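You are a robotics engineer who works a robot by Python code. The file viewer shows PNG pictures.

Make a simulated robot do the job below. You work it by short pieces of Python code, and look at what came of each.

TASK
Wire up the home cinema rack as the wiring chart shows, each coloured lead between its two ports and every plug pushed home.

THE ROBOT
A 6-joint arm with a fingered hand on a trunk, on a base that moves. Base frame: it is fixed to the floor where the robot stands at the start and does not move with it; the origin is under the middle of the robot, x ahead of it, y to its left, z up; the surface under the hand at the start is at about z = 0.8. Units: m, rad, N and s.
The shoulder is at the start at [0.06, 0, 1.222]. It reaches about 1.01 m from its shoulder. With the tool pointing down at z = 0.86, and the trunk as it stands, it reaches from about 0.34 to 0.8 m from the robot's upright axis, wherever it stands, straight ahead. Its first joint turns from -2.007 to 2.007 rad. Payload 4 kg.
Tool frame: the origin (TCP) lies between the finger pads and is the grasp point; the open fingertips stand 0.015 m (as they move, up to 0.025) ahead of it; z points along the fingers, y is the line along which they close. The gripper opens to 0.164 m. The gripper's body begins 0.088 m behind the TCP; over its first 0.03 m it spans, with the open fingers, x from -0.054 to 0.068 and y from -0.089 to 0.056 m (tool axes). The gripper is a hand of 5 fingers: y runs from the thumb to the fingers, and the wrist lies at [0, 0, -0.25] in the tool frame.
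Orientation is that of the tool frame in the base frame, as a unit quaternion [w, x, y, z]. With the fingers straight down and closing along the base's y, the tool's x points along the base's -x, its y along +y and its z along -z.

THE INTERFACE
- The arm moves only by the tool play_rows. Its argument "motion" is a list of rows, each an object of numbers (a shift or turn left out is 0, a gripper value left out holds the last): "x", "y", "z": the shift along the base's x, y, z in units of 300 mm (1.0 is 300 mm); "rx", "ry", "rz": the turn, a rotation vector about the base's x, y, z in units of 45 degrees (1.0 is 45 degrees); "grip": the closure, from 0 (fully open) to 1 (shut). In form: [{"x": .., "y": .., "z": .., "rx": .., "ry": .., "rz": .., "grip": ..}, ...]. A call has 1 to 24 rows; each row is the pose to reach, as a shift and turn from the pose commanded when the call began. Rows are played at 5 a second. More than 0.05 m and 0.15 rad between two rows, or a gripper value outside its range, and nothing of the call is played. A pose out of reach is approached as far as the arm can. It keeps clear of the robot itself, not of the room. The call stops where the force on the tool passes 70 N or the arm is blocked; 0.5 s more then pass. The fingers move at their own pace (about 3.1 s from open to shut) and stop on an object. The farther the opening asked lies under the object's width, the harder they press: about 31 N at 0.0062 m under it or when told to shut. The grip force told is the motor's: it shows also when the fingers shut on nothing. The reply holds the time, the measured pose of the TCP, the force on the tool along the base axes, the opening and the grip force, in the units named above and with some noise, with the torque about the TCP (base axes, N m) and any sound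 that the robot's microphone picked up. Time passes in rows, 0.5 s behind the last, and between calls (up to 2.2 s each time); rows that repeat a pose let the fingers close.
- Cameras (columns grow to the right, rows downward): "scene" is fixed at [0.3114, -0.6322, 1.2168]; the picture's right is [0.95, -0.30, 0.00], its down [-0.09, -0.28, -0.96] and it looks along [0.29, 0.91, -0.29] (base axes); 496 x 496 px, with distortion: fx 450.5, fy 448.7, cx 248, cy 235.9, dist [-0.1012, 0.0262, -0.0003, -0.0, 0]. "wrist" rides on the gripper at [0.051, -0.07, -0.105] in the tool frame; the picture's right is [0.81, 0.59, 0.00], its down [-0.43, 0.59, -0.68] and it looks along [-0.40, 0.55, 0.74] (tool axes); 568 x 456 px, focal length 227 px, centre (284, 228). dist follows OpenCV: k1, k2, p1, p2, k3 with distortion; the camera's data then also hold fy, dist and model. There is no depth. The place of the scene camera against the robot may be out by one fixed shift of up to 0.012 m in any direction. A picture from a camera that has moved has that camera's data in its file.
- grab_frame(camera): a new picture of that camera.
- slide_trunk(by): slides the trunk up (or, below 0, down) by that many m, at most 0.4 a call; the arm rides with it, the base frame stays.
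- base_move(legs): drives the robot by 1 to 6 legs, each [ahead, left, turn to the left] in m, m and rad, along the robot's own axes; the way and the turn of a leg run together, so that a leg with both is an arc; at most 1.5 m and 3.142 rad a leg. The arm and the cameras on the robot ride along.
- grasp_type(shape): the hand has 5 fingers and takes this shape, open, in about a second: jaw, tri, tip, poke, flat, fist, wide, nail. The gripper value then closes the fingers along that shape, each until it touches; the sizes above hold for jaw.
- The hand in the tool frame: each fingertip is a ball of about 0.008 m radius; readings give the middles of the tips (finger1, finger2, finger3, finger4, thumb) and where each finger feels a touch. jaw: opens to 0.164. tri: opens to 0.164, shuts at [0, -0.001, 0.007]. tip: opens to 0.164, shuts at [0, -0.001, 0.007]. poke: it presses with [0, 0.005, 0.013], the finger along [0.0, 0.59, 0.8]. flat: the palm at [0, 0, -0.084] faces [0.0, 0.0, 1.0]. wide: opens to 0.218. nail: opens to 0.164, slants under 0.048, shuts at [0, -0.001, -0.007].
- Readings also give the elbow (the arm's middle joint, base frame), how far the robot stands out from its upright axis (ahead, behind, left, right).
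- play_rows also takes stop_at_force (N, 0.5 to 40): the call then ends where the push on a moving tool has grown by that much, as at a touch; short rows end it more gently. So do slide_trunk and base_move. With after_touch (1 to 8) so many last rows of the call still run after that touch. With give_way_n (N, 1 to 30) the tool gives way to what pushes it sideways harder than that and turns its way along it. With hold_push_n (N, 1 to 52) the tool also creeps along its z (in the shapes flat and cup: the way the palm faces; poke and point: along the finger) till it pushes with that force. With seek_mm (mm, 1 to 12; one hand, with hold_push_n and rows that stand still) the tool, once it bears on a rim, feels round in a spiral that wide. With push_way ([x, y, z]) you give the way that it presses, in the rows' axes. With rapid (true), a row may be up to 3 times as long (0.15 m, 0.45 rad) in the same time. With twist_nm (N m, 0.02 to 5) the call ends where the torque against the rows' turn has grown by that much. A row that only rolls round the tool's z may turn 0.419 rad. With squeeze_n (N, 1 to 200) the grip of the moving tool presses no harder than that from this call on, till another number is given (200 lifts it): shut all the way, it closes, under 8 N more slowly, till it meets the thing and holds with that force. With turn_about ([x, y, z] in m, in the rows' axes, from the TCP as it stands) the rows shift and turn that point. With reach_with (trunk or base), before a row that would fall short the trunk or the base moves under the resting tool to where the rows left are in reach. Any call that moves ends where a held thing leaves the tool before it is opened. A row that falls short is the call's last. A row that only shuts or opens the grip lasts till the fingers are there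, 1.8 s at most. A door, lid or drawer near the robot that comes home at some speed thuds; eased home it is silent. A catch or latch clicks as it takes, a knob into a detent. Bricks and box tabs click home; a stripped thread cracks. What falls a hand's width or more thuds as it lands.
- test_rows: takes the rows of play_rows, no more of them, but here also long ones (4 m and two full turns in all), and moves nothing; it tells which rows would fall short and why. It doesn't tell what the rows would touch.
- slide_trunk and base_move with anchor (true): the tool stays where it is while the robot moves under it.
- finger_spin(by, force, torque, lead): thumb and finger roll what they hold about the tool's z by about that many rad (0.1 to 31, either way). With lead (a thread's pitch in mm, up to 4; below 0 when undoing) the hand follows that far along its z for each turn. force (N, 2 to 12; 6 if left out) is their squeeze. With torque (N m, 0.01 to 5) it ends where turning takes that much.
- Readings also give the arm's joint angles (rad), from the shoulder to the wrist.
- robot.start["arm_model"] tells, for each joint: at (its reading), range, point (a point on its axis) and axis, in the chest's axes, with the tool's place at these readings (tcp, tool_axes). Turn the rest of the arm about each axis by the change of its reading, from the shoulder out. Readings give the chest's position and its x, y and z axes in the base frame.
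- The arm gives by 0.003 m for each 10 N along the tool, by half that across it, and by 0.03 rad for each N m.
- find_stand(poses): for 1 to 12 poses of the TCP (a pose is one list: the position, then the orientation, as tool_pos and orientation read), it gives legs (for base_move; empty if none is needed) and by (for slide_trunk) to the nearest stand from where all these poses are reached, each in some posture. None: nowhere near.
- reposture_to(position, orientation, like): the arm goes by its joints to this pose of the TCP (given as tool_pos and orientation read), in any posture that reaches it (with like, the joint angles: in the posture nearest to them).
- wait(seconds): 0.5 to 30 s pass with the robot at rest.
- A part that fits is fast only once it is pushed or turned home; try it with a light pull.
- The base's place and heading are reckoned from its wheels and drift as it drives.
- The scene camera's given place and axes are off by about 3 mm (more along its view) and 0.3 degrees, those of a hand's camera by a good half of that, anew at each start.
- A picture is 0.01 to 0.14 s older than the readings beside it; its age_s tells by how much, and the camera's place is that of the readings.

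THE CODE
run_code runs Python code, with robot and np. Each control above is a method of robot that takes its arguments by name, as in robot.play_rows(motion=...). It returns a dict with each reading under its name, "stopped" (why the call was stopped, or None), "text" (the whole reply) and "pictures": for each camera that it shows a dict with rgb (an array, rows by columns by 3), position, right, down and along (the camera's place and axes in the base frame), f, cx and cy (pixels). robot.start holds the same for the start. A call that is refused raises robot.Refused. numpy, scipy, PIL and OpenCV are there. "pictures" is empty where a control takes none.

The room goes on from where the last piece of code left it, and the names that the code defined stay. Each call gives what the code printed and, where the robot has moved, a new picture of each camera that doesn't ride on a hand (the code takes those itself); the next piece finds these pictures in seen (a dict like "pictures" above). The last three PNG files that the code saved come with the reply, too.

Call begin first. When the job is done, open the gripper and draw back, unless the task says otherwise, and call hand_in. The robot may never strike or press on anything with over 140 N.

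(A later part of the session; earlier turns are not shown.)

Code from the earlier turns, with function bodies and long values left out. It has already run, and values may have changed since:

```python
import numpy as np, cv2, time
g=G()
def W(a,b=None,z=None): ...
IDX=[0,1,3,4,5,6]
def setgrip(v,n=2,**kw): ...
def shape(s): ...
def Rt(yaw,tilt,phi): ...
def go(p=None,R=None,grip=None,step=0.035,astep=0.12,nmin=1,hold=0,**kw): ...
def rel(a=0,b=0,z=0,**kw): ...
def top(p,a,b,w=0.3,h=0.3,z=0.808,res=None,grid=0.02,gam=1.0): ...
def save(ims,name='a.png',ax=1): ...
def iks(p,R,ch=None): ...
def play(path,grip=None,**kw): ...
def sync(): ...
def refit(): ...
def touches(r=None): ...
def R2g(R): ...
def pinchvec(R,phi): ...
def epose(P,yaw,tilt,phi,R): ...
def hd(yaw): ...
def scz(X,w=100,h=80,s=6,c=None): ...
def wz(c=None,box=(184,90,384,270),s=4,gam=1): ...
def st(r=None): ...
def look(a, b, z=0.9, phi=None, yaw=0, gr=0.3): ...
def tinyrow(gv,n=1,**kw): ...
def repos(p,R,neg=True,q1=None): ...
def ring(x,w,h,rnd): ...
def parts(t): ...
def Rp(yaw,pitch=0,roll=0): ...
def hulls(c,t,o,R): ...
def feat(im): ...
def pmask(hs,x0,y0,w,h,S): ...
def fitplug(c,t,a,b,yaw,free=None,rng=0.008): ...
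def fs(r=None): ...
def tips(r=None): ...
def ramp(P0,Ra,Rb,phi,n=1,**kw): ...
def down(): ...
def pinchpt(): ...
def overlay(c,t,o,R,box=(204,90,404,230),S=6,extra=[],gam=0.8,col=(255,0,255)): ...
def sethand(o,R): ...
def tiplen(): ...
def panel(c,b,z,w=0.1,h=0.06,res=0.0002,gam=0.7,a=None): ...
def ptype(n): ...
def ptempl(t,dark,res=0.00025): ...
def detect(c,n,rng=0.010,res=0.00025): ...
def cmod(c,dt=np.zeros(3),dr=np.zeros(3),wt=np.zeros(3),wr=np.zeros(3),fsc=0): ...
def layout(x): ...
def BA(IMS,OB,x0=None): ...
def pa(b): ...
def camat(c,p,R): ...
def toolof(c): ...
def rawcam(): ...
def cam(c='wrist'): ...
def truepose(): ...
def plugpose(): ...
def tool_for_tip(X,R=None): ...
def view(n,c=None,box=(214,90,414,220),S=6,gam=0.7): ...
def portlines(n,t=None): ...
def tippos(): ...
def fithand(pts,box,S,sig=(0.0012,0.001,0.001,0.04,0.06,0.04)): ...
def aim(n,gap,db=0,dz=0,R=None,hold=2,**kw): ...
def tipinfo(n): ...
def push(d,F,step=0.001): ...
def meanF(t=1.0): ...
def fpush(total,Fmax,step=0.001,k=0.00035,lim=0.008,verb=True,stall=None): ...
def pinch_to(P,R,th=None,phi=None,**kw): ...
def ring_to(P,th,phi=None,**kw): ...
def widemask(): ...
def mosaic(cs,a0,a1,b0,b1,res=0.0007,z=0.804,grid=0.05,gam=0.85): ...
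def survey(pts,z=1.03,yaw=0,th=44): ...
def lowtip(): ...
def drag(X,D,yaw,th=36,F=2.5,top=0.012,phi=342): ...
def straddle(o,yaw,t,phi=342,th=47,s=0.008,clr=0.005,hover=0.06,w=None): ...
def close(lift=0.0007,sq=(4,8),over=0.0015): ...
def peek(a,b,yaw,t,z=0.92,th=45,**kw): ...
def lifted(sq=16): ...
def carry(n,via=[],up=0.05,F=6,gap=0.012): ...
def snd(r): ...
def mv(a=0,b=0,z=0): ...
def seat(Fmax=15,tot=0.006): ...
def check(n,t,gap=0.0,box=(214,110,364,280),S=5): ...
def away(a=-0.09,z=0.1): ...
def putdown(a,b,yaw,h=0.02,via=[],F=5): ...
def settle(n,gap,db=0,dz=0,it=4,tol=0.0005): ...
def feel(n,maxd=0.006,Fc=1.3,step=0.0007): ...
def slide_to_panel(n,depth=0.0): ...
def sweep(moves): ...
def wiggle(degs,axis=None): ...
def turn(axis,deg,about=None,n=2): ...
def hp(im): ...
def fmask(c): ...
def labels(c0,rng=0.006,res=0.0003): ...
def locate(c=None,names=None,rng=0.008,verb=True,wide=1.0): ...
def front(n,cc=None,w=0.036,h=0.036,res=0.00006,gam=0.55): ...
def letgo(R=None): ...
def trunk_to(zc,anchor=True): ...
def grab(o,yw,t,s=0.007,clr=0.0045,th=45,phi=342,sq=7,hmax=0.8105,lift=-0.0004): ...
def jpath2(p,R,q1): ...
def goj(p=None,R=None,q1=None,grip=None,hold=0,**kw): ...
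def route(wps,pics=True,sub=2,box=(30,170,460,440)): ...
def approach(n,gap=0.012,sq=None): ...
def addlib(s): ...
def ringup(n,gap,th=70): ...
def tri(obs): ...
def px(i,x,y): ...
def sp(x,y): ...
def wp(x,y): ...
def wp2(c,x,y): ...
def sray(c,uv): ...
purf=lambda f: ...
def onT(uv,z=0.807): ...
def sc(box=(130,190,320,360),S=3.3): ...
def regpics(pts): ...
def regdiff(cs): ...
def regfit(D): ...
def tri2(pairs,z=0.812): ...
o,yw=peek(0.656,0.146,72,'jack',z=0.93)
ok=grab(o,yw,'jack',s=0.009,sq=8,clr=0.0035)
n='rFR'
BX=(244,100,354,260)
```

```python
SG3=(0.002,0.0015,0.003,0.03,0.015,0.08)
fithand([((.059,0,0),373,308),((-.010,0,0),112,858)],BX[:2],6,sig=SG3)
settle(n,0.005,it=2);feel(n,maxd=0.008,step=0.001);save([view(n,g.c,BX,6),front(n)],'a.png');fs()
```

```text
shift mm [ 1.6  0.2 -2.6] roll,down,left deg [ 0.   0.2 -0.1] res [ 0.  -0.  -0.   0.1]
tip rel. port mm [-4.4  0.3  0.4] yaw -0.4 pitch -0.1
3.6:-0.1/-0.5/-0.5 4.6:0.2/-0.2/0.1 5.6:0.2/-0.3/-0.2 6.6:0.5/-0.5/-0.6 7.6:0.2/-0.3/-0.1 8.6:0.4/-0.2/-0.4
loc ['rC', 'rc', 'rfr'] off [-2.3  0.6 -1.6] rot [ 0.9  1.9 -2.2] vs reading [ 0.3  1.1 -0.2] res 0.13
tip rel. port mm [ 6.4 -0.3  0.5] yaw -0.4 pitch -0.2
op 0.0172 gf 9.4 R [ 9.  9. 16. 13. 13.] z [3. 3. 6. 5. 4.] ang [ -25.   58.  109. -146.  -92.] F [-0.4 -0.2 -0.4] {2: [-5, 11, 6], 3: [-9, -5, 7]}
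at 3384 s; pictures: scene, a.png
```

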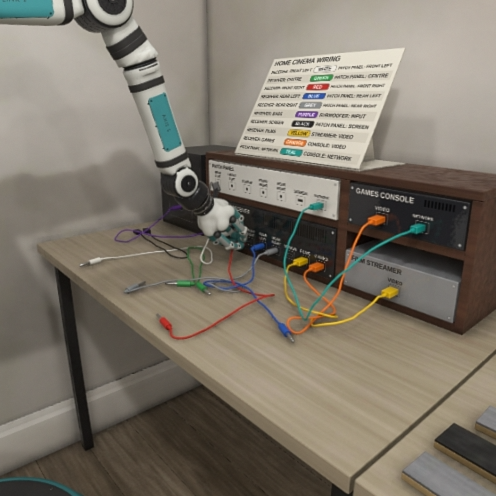

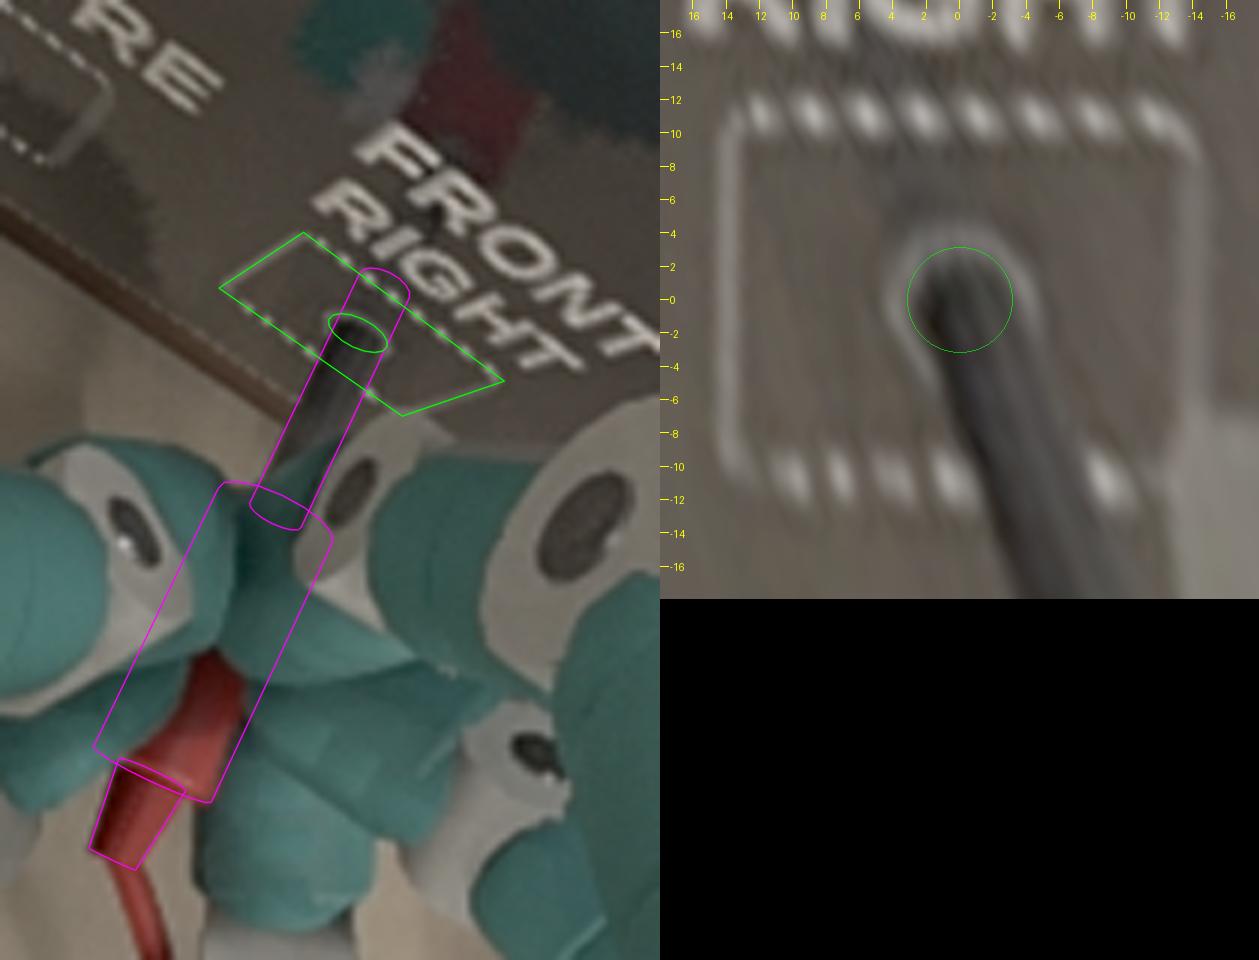

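```python
addlib('''
def inpart(n,tot=0.016,Fm=7.0):
    r,F,d=epush(tot,Fm,step=0.0014);c=cam();locate(c);tipinfo(n);fs();gap=0.0315-(K(tippos())-PORT[n])[0];print('gap',round(gap,4))
    mv(a=-0.001);letgo();v=check(n,'jack',gap);save([v,scz(W(PORT[n]),80,80,8)],'a.png');return gap
def home(n,t,Fmax=24,lim=0.0012,tot=0.016,step=0.001,k=.00012):
    r,F,d=fpush(tot,Fmax,lim=lim,k=k,step=step)
    ok='snap' in str(snd(r))
    if ok:
        fpush(0.008,17,lim=0.001,k=0.0001);fs();save([unring(n,t)],'a.png')
    else: fs();save([check(n,t)],'a.png')
    return ok
''')
gap=inpart(n,0.018)
```

```text
1:0.2/-0.3/-0.3 3:0.4/0.1/-0.0 4:2.0/-0.3/-0.1 6:3.0/-0.1/-0.2 7:4.3/-0.5/0.2 8:3.3/-0.1/-0.3 10:3.3/0.1/0.1 11:3.2/-0.4/0.1 13:4.2/-0.1/-0.2 14:5.4/-0.3/-0.1 15:6.9/0.3/-0.1 17:7.8/0.3/0.4 lat [-0.3  0. ]
loc ['rc', 'rfr'] off [-4.3  0.6 -2. ] rot [ 2.3  3.7 -1.7] vs reading [-0.2  1.2  0.4] res 0.05
tip rel. port mm [21.1 -0.5 -0. ] yaw -0.4 pitch -0.3
op 0.0173 gf 8.8 R [ 9.  8. 16. 14. 12.] z [3. 3. 6. 5. 4.] ang [ -25.   58.  109. -153.  -87.] F [-7.8  0.3  0.4] {2: [-6, 9, 6], 3: [-10, -4, 8]}
gap 0.0104
op 0.0362 gf 0.1 R [26. 26. 26. 27. 26.] z [6. 6. 7. 7. 7.] ang [ -19.   55.  125. -162.  -90.] F [-0.1  0.1  0.1] {}
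no ports seen
at 3404 s; pictures: scene, a.png
```

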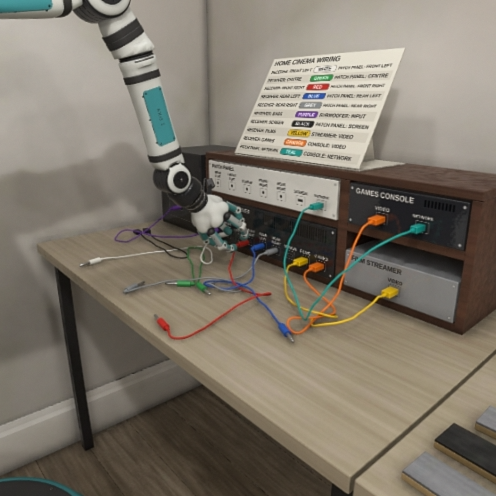

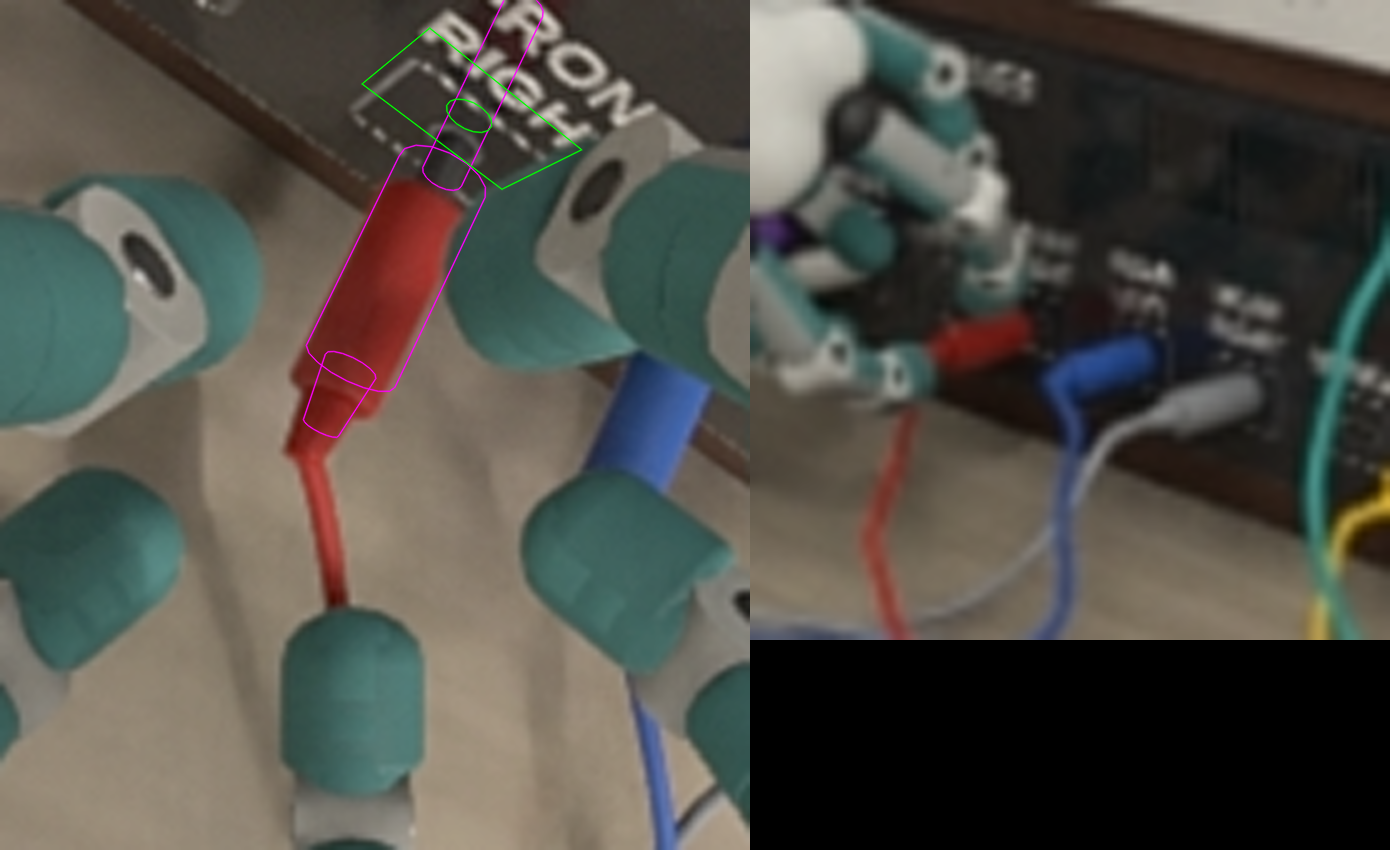

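```python
addlib('''
def inpart(n,tot=0.018,Fm=7.0):
    o0,r0=g.off.copy(),g.offr.copy()
    r,F,d=epush(tot,Fm,step=0.0014);c=cam();locate(c);tipinfo(n);fs();gap=0.0315-(K(tippos())-PORT[n])[0];print('gap',round(gap,4))
    g.off,g.offr=o0,r0;mv(a=-0.001);letgo();v=check(n,'jack',gap);save([v,scz(W(PORT[n]),80,80,8)],'a.png');return gap
''')
g.off=W(-0.0005,0.0006,-0.0015);locate();ringup(n,0.0105);print(home(n,'jack',tot=0.028,step=0.0014,lim=0.0035,k=0.0002))
```

```text
loc ['rC', 'rc', 'rfr'] off [ 0.1  0.8 -1.4] rot [ 2.4  1.9 -1.5] vs reading [ 1.6 -0.3 -0.2] res 0.09
op 0.0153 gf 0.1 R [15. 15. 15. 17. 16.] z [8. 7. 7. 7. 7.] ang [ -17.   54.  126. -162.  -88.] F [-0.3  0.1  0.2] {}
op 0.0 gf 2.9 R [ 9.  9.  7.  8. 10.] z [10. 11. 11. 11.  6.] ang [ -20.   38.  121. -152.  -87.] F [-2.6 -0.3  0.5] {0: [5, -2, 12], 3: [-3, -3, 12]}
1:9.6/-1.4/3.6 2:9.5/-1.2/2.2 2:9.4/-1.1/2.4 3:8.7/-0.9/0.9 4:11.9/-0.5/1.3 5:13.2/-1.1/1.5 7:9.1/-0.3/0.2 8:10.0/-0.5/0.9 10:9.7/-0.6/1.4 11:9.5/-0.5/0.3 12:10.3/-0.3/0.7snap lat [-1.6  2.8]
1:10.7/-0.6/1.1 2:12.6/-1.6/0.9 3:12.7/-0.0/0.8 4:15.1/0.3/1.1 5:16.6/-0.5/1.5 6:17.5/0.1/1.7 lat [-0.3  0.5]
op 0.0 gf 3.2 R [ 8.  7.  7. 11.  9.] z [11. 10. 10. 13.  6.] ang [ -24.   44.  148. -161.  -93.] F [-17.5   0.1   1.7] {0: [3, -2, 11], 2: [-2, 2, 12], 3: [-5, -3, 13], 4: [1, -6, 10]}
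loc ['rC', 'rc', 'rfr'] off [-0.4  1.4 -1.6] rot [1.9 0.3 1.4] vs reading [ 1.7  0.2 -0.1] res 0.07
True
at 3439 s; pictures: scene, a.png
```

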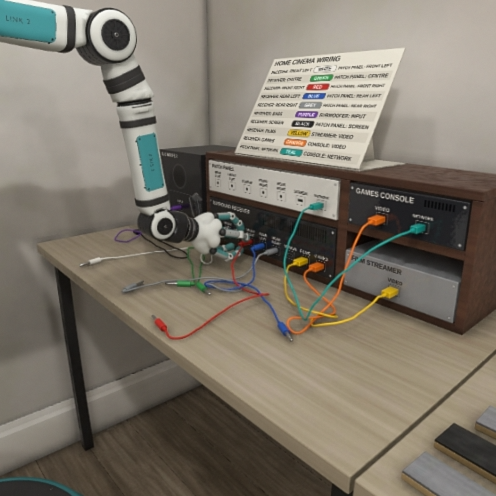

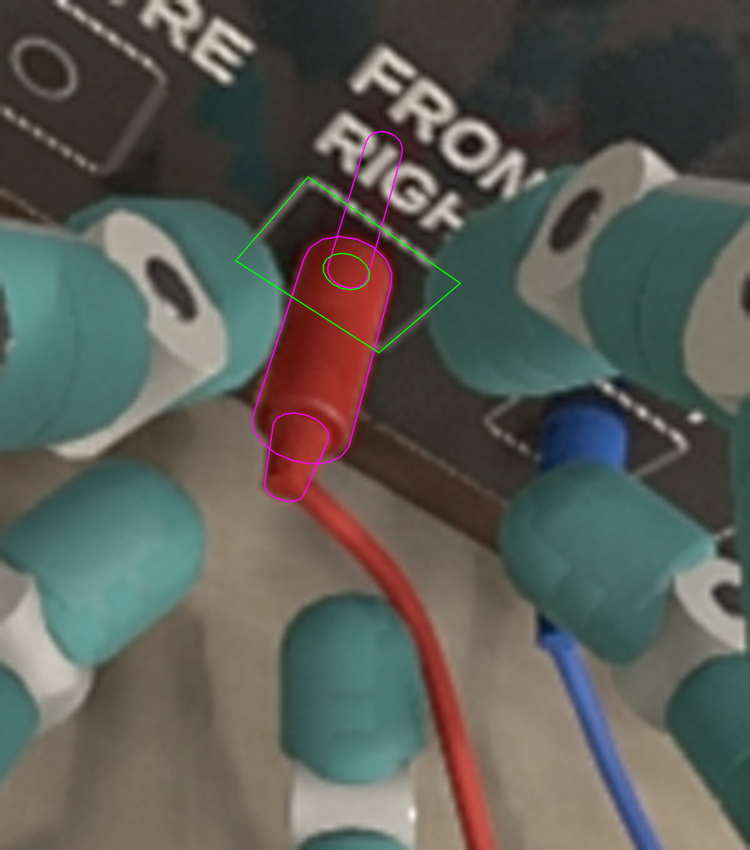

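```python
rel(a=-0.03,b=0.012,step=0.006,stop_at_force=3);v=wz(None,(184,130,384,330),3)
away(a=-0.10,z=0.16)
cs=survey([(0.62,0.46),(0.62,0.28),(0.56,0.2),(0.64,0.1),(0.56,0.04),(0.55,-0.08),(0.55,-0.2)]);g.cs=cs
save(mosaic(cs,0.38,0.84,-0.32,0.68,res=0.00055),'a.png')
save([v,top(cs[2],0.55,0.12,0.24,0.27,z=0.808,res=0.0003)],'b.png')
```

```text
t 3450.2 abz [0.6248 0.1841 1.0449] F [-0.2  0.4  0.4] open 0.0397 gf 0.0 q [-0.04  0.67  2.28  0.04 -0.6   1.87]
at 3464 s; pictures: scene, a.png, b.png
```

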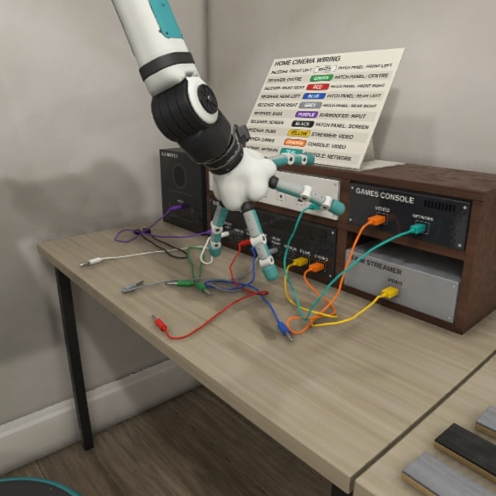

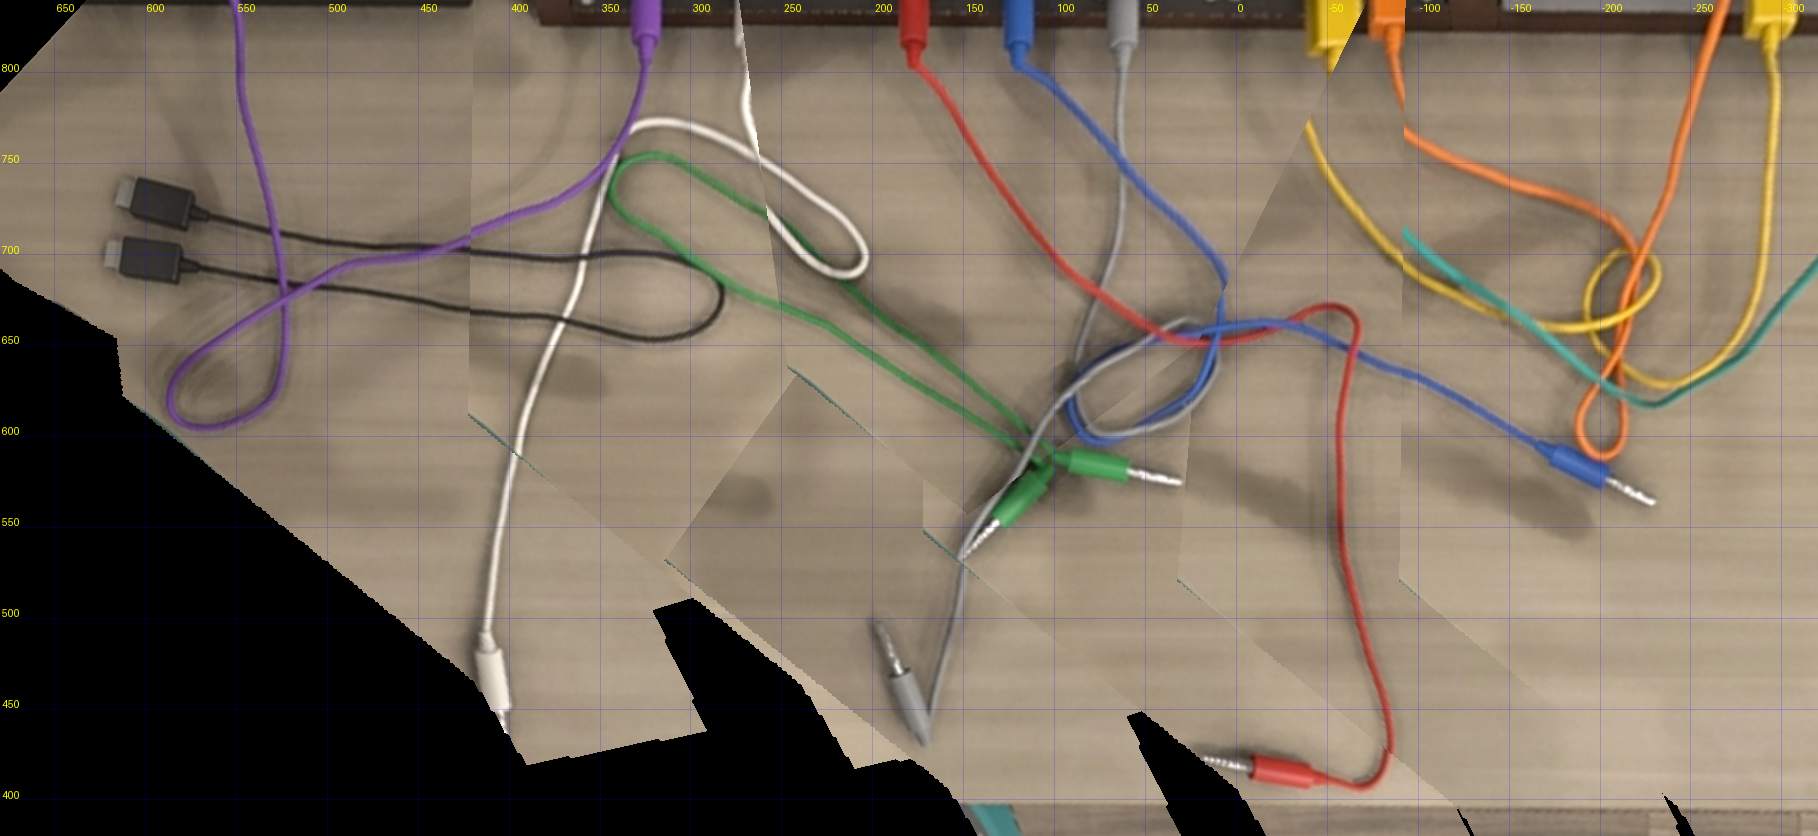

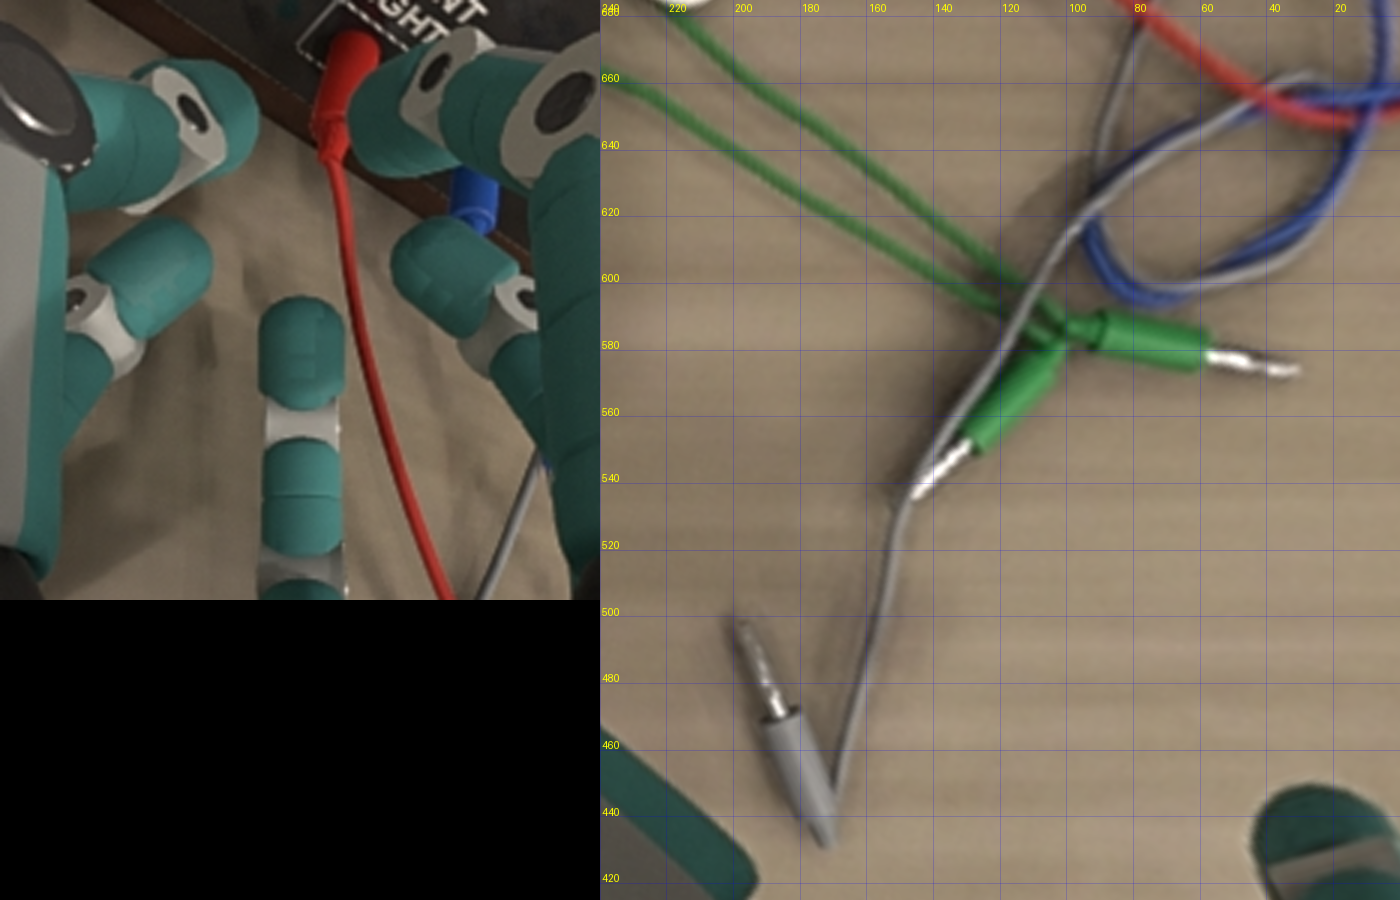

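```python
cs=survey([(0.6,0.2),(0.60,0.46),(0.66,0.52)],z=1.05)[1:];g.cs=cs
save([top(c,0.68,0.54,0.32,0.28,z=0.806,res=0.0004) for c in cs],'a.png')
shape('poke');print(tips().round(3),g.last['opening'])
```

```text
[[ 0.024 -0.008 -0.028]
 [ 0.014  0.02  -0.029]
 [-0.015  0.02  -0.03 ]
 [-0.024 -0.008 -0.028]
 [-0.     0.002  0.007]] 0.0
at 3474 s; pictures: scene, a.png
```

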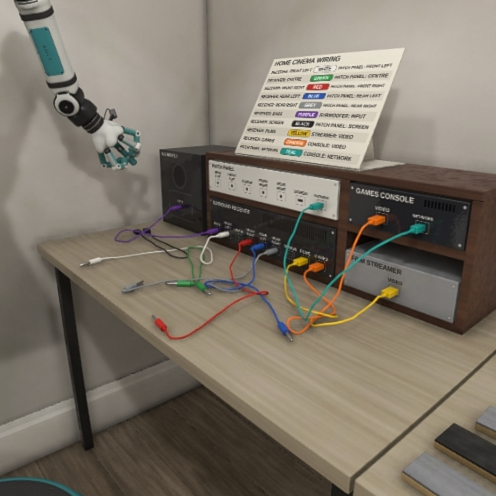

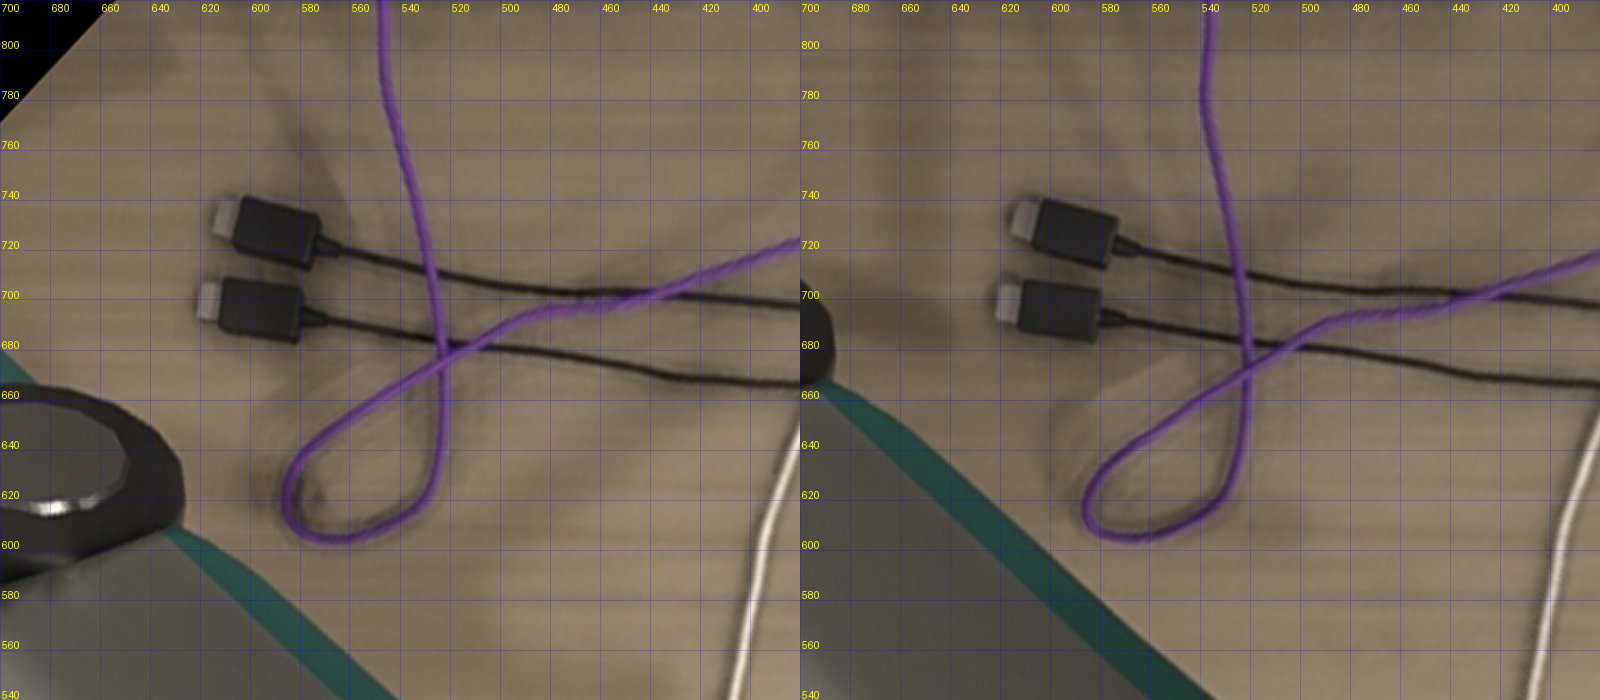

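```python
Rv=Rt(-100,0,90);p=W(0.628,0.556,0.817)
S=[q for q in iks(p+[0,0,0.18],Rv) if q[5]>0];print([q[IDX].round(2) for q in S],[q[IDX].round(2) for q in iks(W(0.60,0.45,0.817),Rv)])
go(W(0.6,0.45,1.05));repos(W(0.60,0.52,1.0),Rv,neg=False);go(p+[0,0,0.05],hold=3);go(p+[0,0,0.03],hold=2);refit();go(p+[0,0,0.015],Rv,hold=1)
r=go(p-[0,0,0.006],step=0.0015,stop_at_force=1.8);g.R=Rv;g.p=np.array([p[0],p[1],g.p[2]]);print(g.p[2]);rel(z=0.002,hold=2);v0=wz(None,(134,100,434,400),2)
z0=g.p[2];r=go(W(0.605,0.50,z0),step=0.006,stop_at_force=3);r=go(W(0.585,0.445,z0),step=0.006,stop_at_force=3);st();v1=wz(None,(134,100,434,400),2)
rel(b=0.012,z=0.006,step=0.005);rel(b=0.02,z=0.03,step=0.01);rel(z=0.08,hold=2);c=cam();save([v0,v1,top(c,0.65,0.5,0.3,0.3,res=0.0005)],'a.png')
```

```text
[array([-0.62,  1.11,  1.18,  0.  ,  0.86,  2.36])] [array([-0.5 ,  1.34,  1.28,  0.  ,  0.51,  2.24])]
STOP: stopped in row 14: the force on the tool changed by as much as was asked; the commanded pose now lies on the row's line, as far along as the tool got
0.8148
STOP: stopped in row 10: the force on the tool changed by as much as was asked; the commanded pose now lies on the row's line, as far along as the tool got
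STOP: stopped in row 3: the force on the tool changed by as much as was asked; the commanded pose now lies on the row's line, as far along as the tool got
t 3488.6 abz [0.6096 0.5076 0.8182] F [ 1.4 -0.2  0.7] open 0.0 gf 0.1 q [-0.57  1.41  1.1  -0.    0.62  2.31]
at 3492 s; pictures: scene, a.png
```

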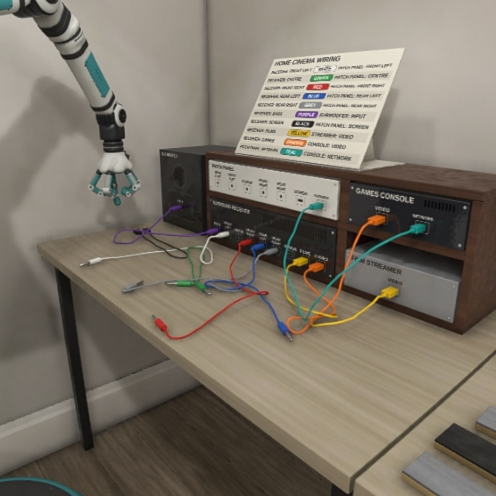

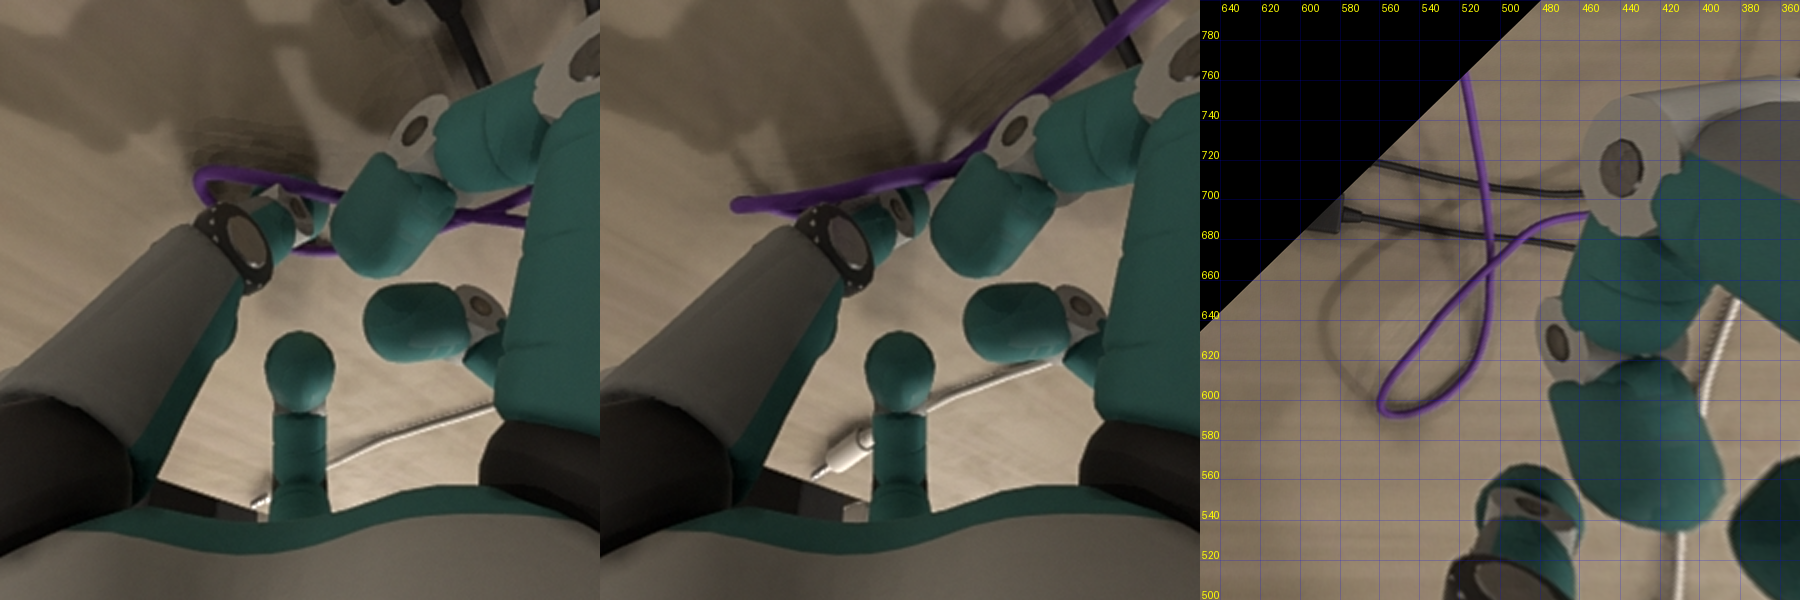

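```python
go(W(0.61,0.50,1.0));shape('jaw');setgrip(0.55,2,squeeze_n=200)
print([q[IDX].round(2) for q in iks(W(0.69,0.58,0.93),Rt(85,45,342))],[q[IDX].round(2) for q in iks(W(0.72,0.58,0.826),Rt(80,45,342))])
goj(W(0.64,0.52,1.0),Rt(0,20,90+180));st()
```

```text
[array([-0.38,  1.34,  1.13,  1.28,  0.72, -0.27]), array([-0.38,  1.34,  1.13, -1.86, -0.72,  2.87])] [array([-0.38,  1.7 ,  0.69,  1.24,  0.7 , -0.13]), array([-0.38,  1.7 ,  0.7 , -1.89, -0.69,  3.  ])]
t 3505.4 abz [0.6396 0.5227 1.0003] F [0.4 0.2 0.5] open 0.0742 gf 0.1 q [-0.65  0.95  1.54 -0.53  0.42 -2.05]
at 3505 s; pictures: scene
```

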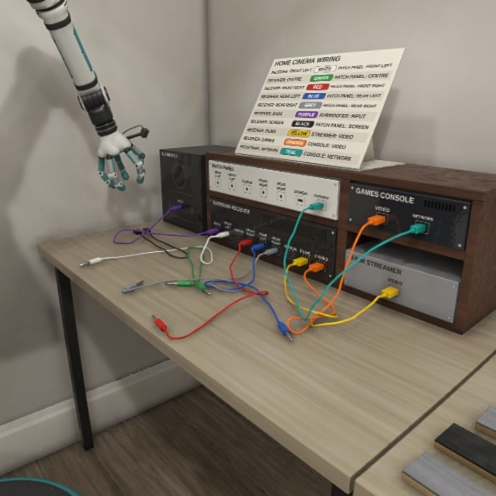

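```python
trunk_to(1.30);goj(W(0.66,0.54,0.99),Rt(80,45,342));st()
goj(W(0.70,0.585,0.92),Rt(84,45,342),grip=0.45,hold=3);c=cam();g.c=c
o2,y2=fitplug(c,'hdmi',0.696,0.596,86);v2=g.vis;o1,y1=fitplug(c,'hdmi',0.727,0.59,79);save([v2,g.vis,wz(c,(120,60,420,400),2.5)],'a.png');st()
```

```text
t 3514.2 abz [0.6607 0.5412 0.9901] F [-0.4 -0.2  0.2] open 0.0742 gf 0.0 q [-0.35  0.95  1.56  1.35  0.68 -0.3 ]
fit hdmi rear [0.6926 0.5783 0.806 ] yaw 80.6 q 0.88 {}
fit hdmi rear [0.7208 0.5726 0.806 ] yaw 76.0 q 0.86 {}
t 3515.6 abz [0.7005 0.5867 0.9218] F [ 0.4 -0.2 -0.3] open 0.0901 gf 0.2 q [-0.39  1.24  1.17  1.22  0.73 -0.17]
at 3516 s; pictures: scene, a.png
```

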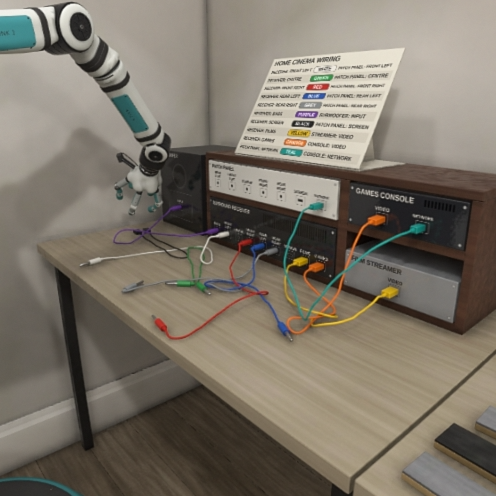

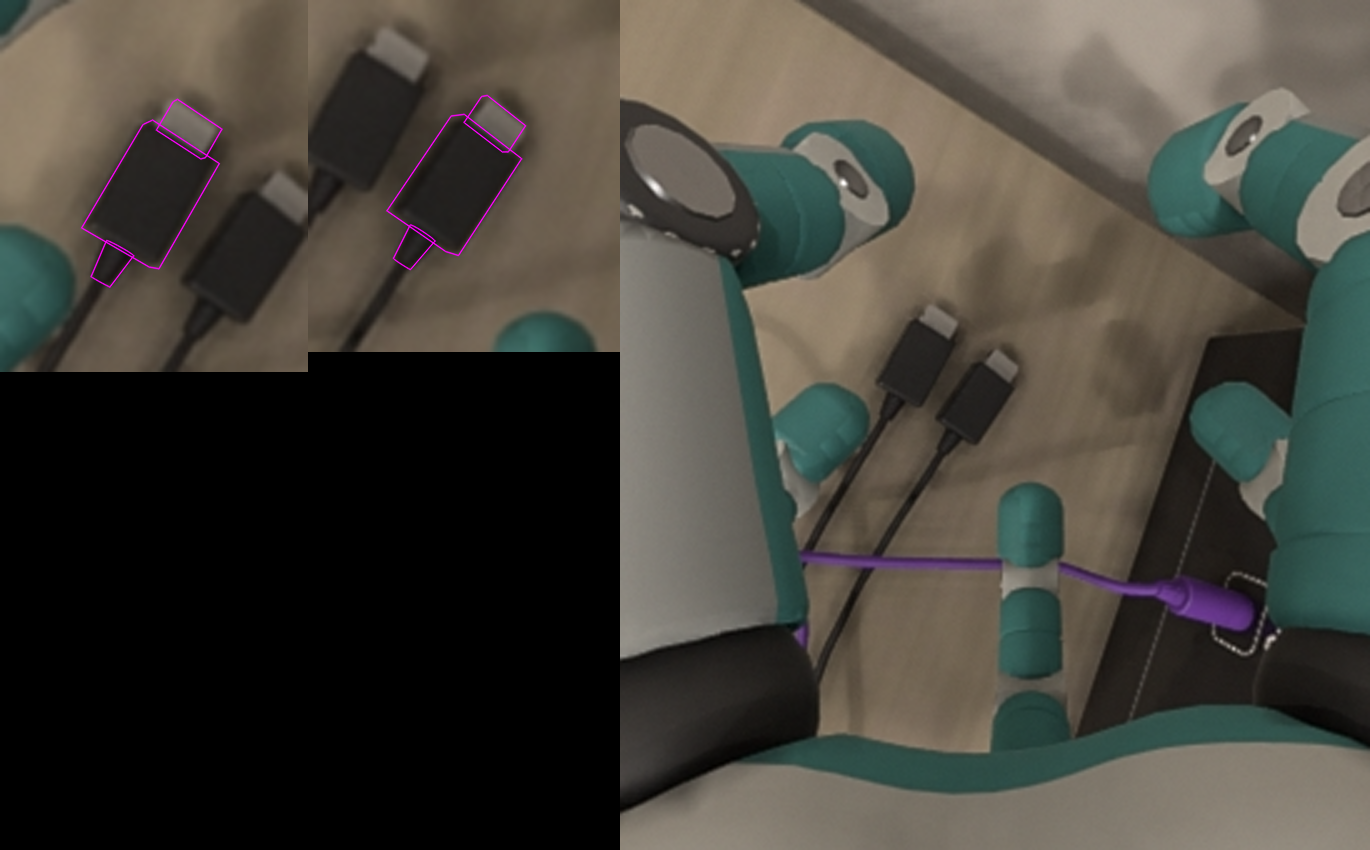

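```python
ok=slide(o2,y2,'hdmi',-0.032,0.018,dyaw=8);print(ok)
goj(W(0.68,0.595,0.92),Rt(84,45,342),grip=0.45,hold=3,squeeze_n=200);c=cam();g.c=c;save([g.v0,top(c,0.68,0.58,0.2,0.2,res=0.0003,z=0.806)],'a.png')
```

```text
STOP: stopped in row 13: the force on the tool changed by as much as was asked; the commanded pose now lies on the row's line, as far along as the tool got
pinch height 0.8100
op 0.0332 gf 0.1 R [25. 24. 24. 25. 24.] z [7. 7. 7. 7. 5.] ang [ -18.   56.  125. -161.  -91.] F [0.8 0.9 1.7] {}
op 0.0183 gf 1.5 R [14. 16. 16. 16. 15.] z [6. 6. 6. 6. 6.] ang [ -14.   54.  127. -161.  -89.] F [0.1 0.4 0.8] {}
op 0.0181 gf 2.1 R [13. 15. 16. 14. 14.] z [5. 5. 5. 5. 5.] ang [ -18.   52.  122. -162.  -88.] F [ 0.3 -0.   0.1] {2: [-11, 8, 11]}
True
at 3531 s; pictures: scene, a.png
```

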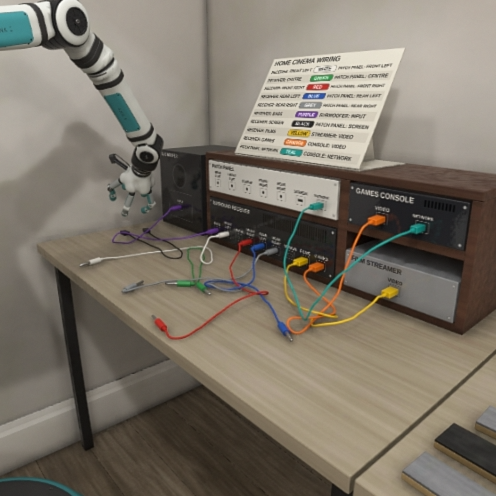

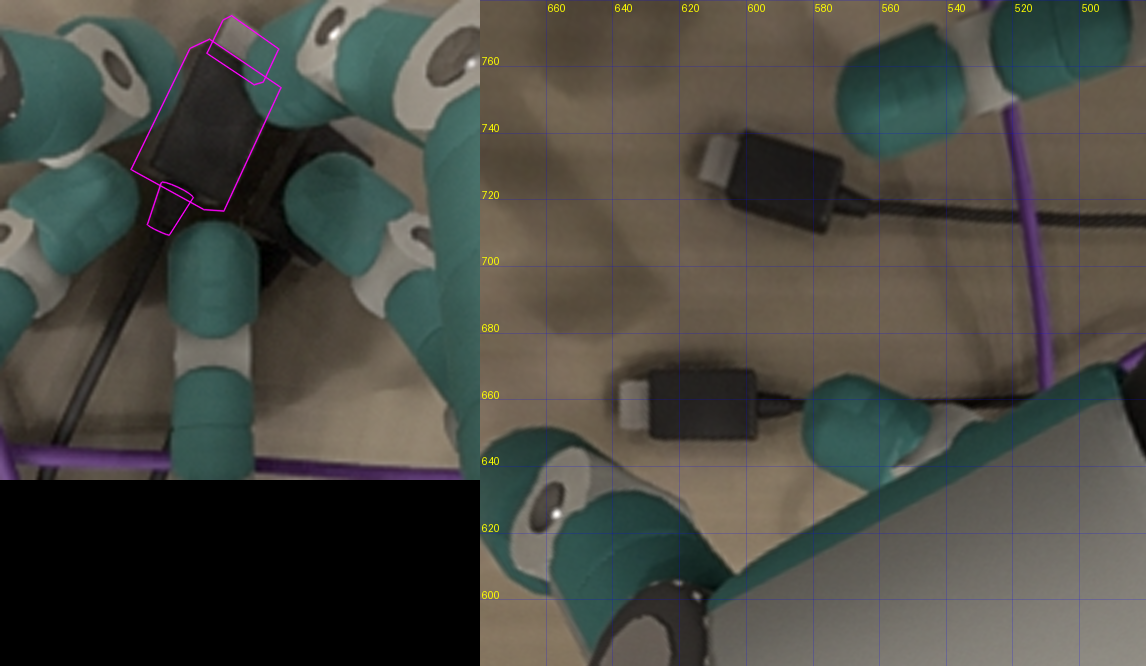

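```python
goj(W(0.66,0.615,0.92),Rt(90,45,342),grip=0.45,hold=3);c=cam();o,yw=fitplug(c,'hdmi',0.658,0.613,90)
ok=grab(o,yw,'hdmi',s=0.009,sq=12);print(ok);save([g.vis,g.v0,g.v1],'a.png');st()
```

```text
fit hdmi rear [0.6588 0.5972 0.806 ] yaw 89.4 q 0.88 {}
STOP: stopped in row 14: the force on the tool changed by as much as was asked; the commanded pose now lies on the row's line, as far along as the tool got
pinch height 0.8074
op 0.0623 gf 0.1 R [40. 39. 38. 38. 39.] z [6. 7. 6. 7. 6.] ang [ -18.   55.  124. -162.  -90.] F [ 0.5 -0.2  2. ] {3: [-44, -9, 11]}
op 0.0422 gf 1.9 R [26. 26. 26. 26. 28.] z [7. 5. 6. 5. 6.] ang [ -17.   55.  121. -157.  -90.] F [-0.4  0.2  1.9] {2: [-19, 19, 7], 3: [-26, -6, 8]}
op 0.0353 gf 1.8 R [23. 23. 25. 26. 24.] z [6. 5. 6. 6. 6.] ang [ -20.   55.  120. -157.  -91.] F [ 0.1 -0.   0.2] {2: [-15, 16, 5], 3: [-22, -5, 7]}
op 0.0334 gf 3.9 R [19. 18. 23. 25. 21.] z [4. 4. 7. 5. 5.] ang [ -20.   53.  118. -154.  -89.] F [-0.1 -0.5  0.1] {2: [-13, 15, 5], 3: [-19, -5, 6]}
op 0.0261 gf 12.3 R [ 9. 11. 17. 19. 12.] z [0. 1. 5. 4. 2.] ang [ -19.   54.  103. -139.  -90.] F [ 0.4 -0.2 -0.4] {1: [4, 7, 5], 2: [-5, 11, 4], 3: [-12, -8, 5]}
True
t 3555.2 abz [0.6572 0.6169 0.8579] F [ 0.4 -0.2 -0.4] open 0.0261 gf 12.3 q [-0.45  1.37  1.12  1.28  0.73 -0.29]
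  touch [None, [0.0038, 0.0073, 0.0054], [-0.0053, 0.0113, 0.0041], [-0.0122, -0.0081, 0.0046], None]
at 3555 s; pictures: scene, a.png
```

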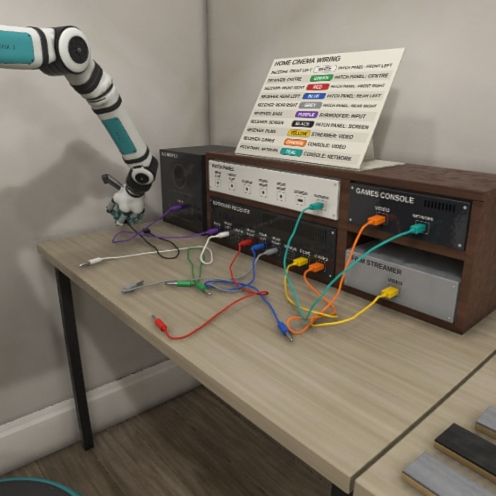

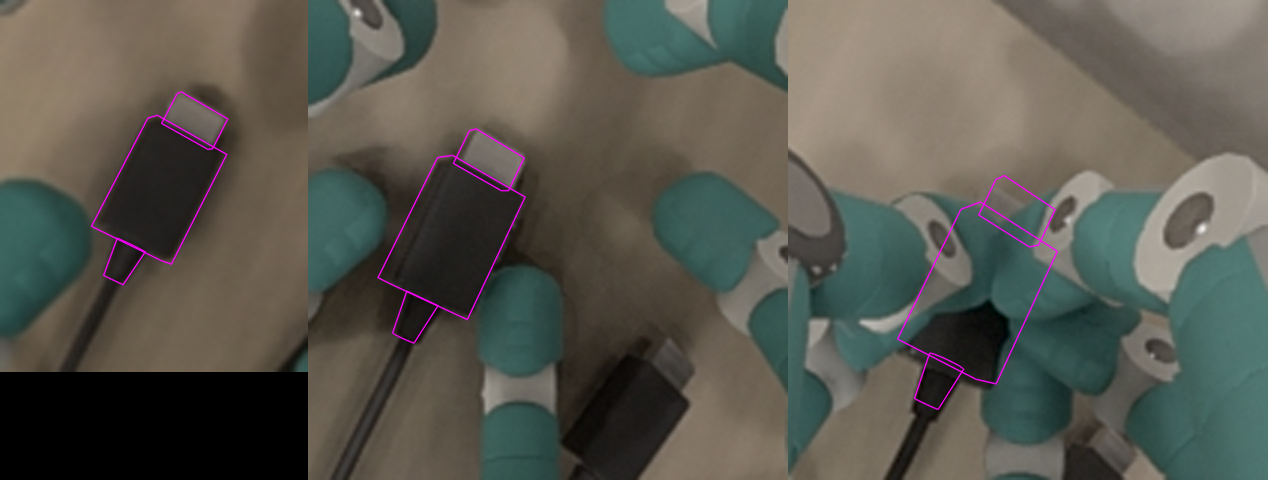

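```python
route([(0.58,0.625,0.847,100),(0.51,0.59,0.847,115),(0.49,0.545,0.847,110)],box=(30,190,260,330))
print(putdown(0.495,0.515,105,h=0.005));rel(z=0.08,hold=2);c=cam();save([top(c,0.56,0.52,0.3,0.3,res=0.0005,z=0.806),wz(cam('scene'),(30,190,260,330),4)],'b.png')
```

```text
(0.58, 0.625, 0.847) F [-0.1 -0.4 -0.5] op 0.0259 [2, 3] 
(0.51, 0.59, 0.847) F [-0.  -0.8 -0.3] op 0.0258 [1, 2, 3] 
(0.49, 0.545, 0.847) F [ 0.4 -0.8  0.4] op 0.0258 [2, 3] 
op 0.0258 gf 12.2 R [ 9. 11. 17. 19. 12.] z [0. 1. 5. 4. 2.] ang [ -19.   54.  103. -139.  -90.] F [-0.4 -0.4  0.3] {2: [-5, 12, 5], 3: [-12, -10, 4]}
STOP: stopped in row 1: the held thing left the tool; the commanded pose is now the measured one
True
at 3570 s; pictures: scene, a.png, b.png
```

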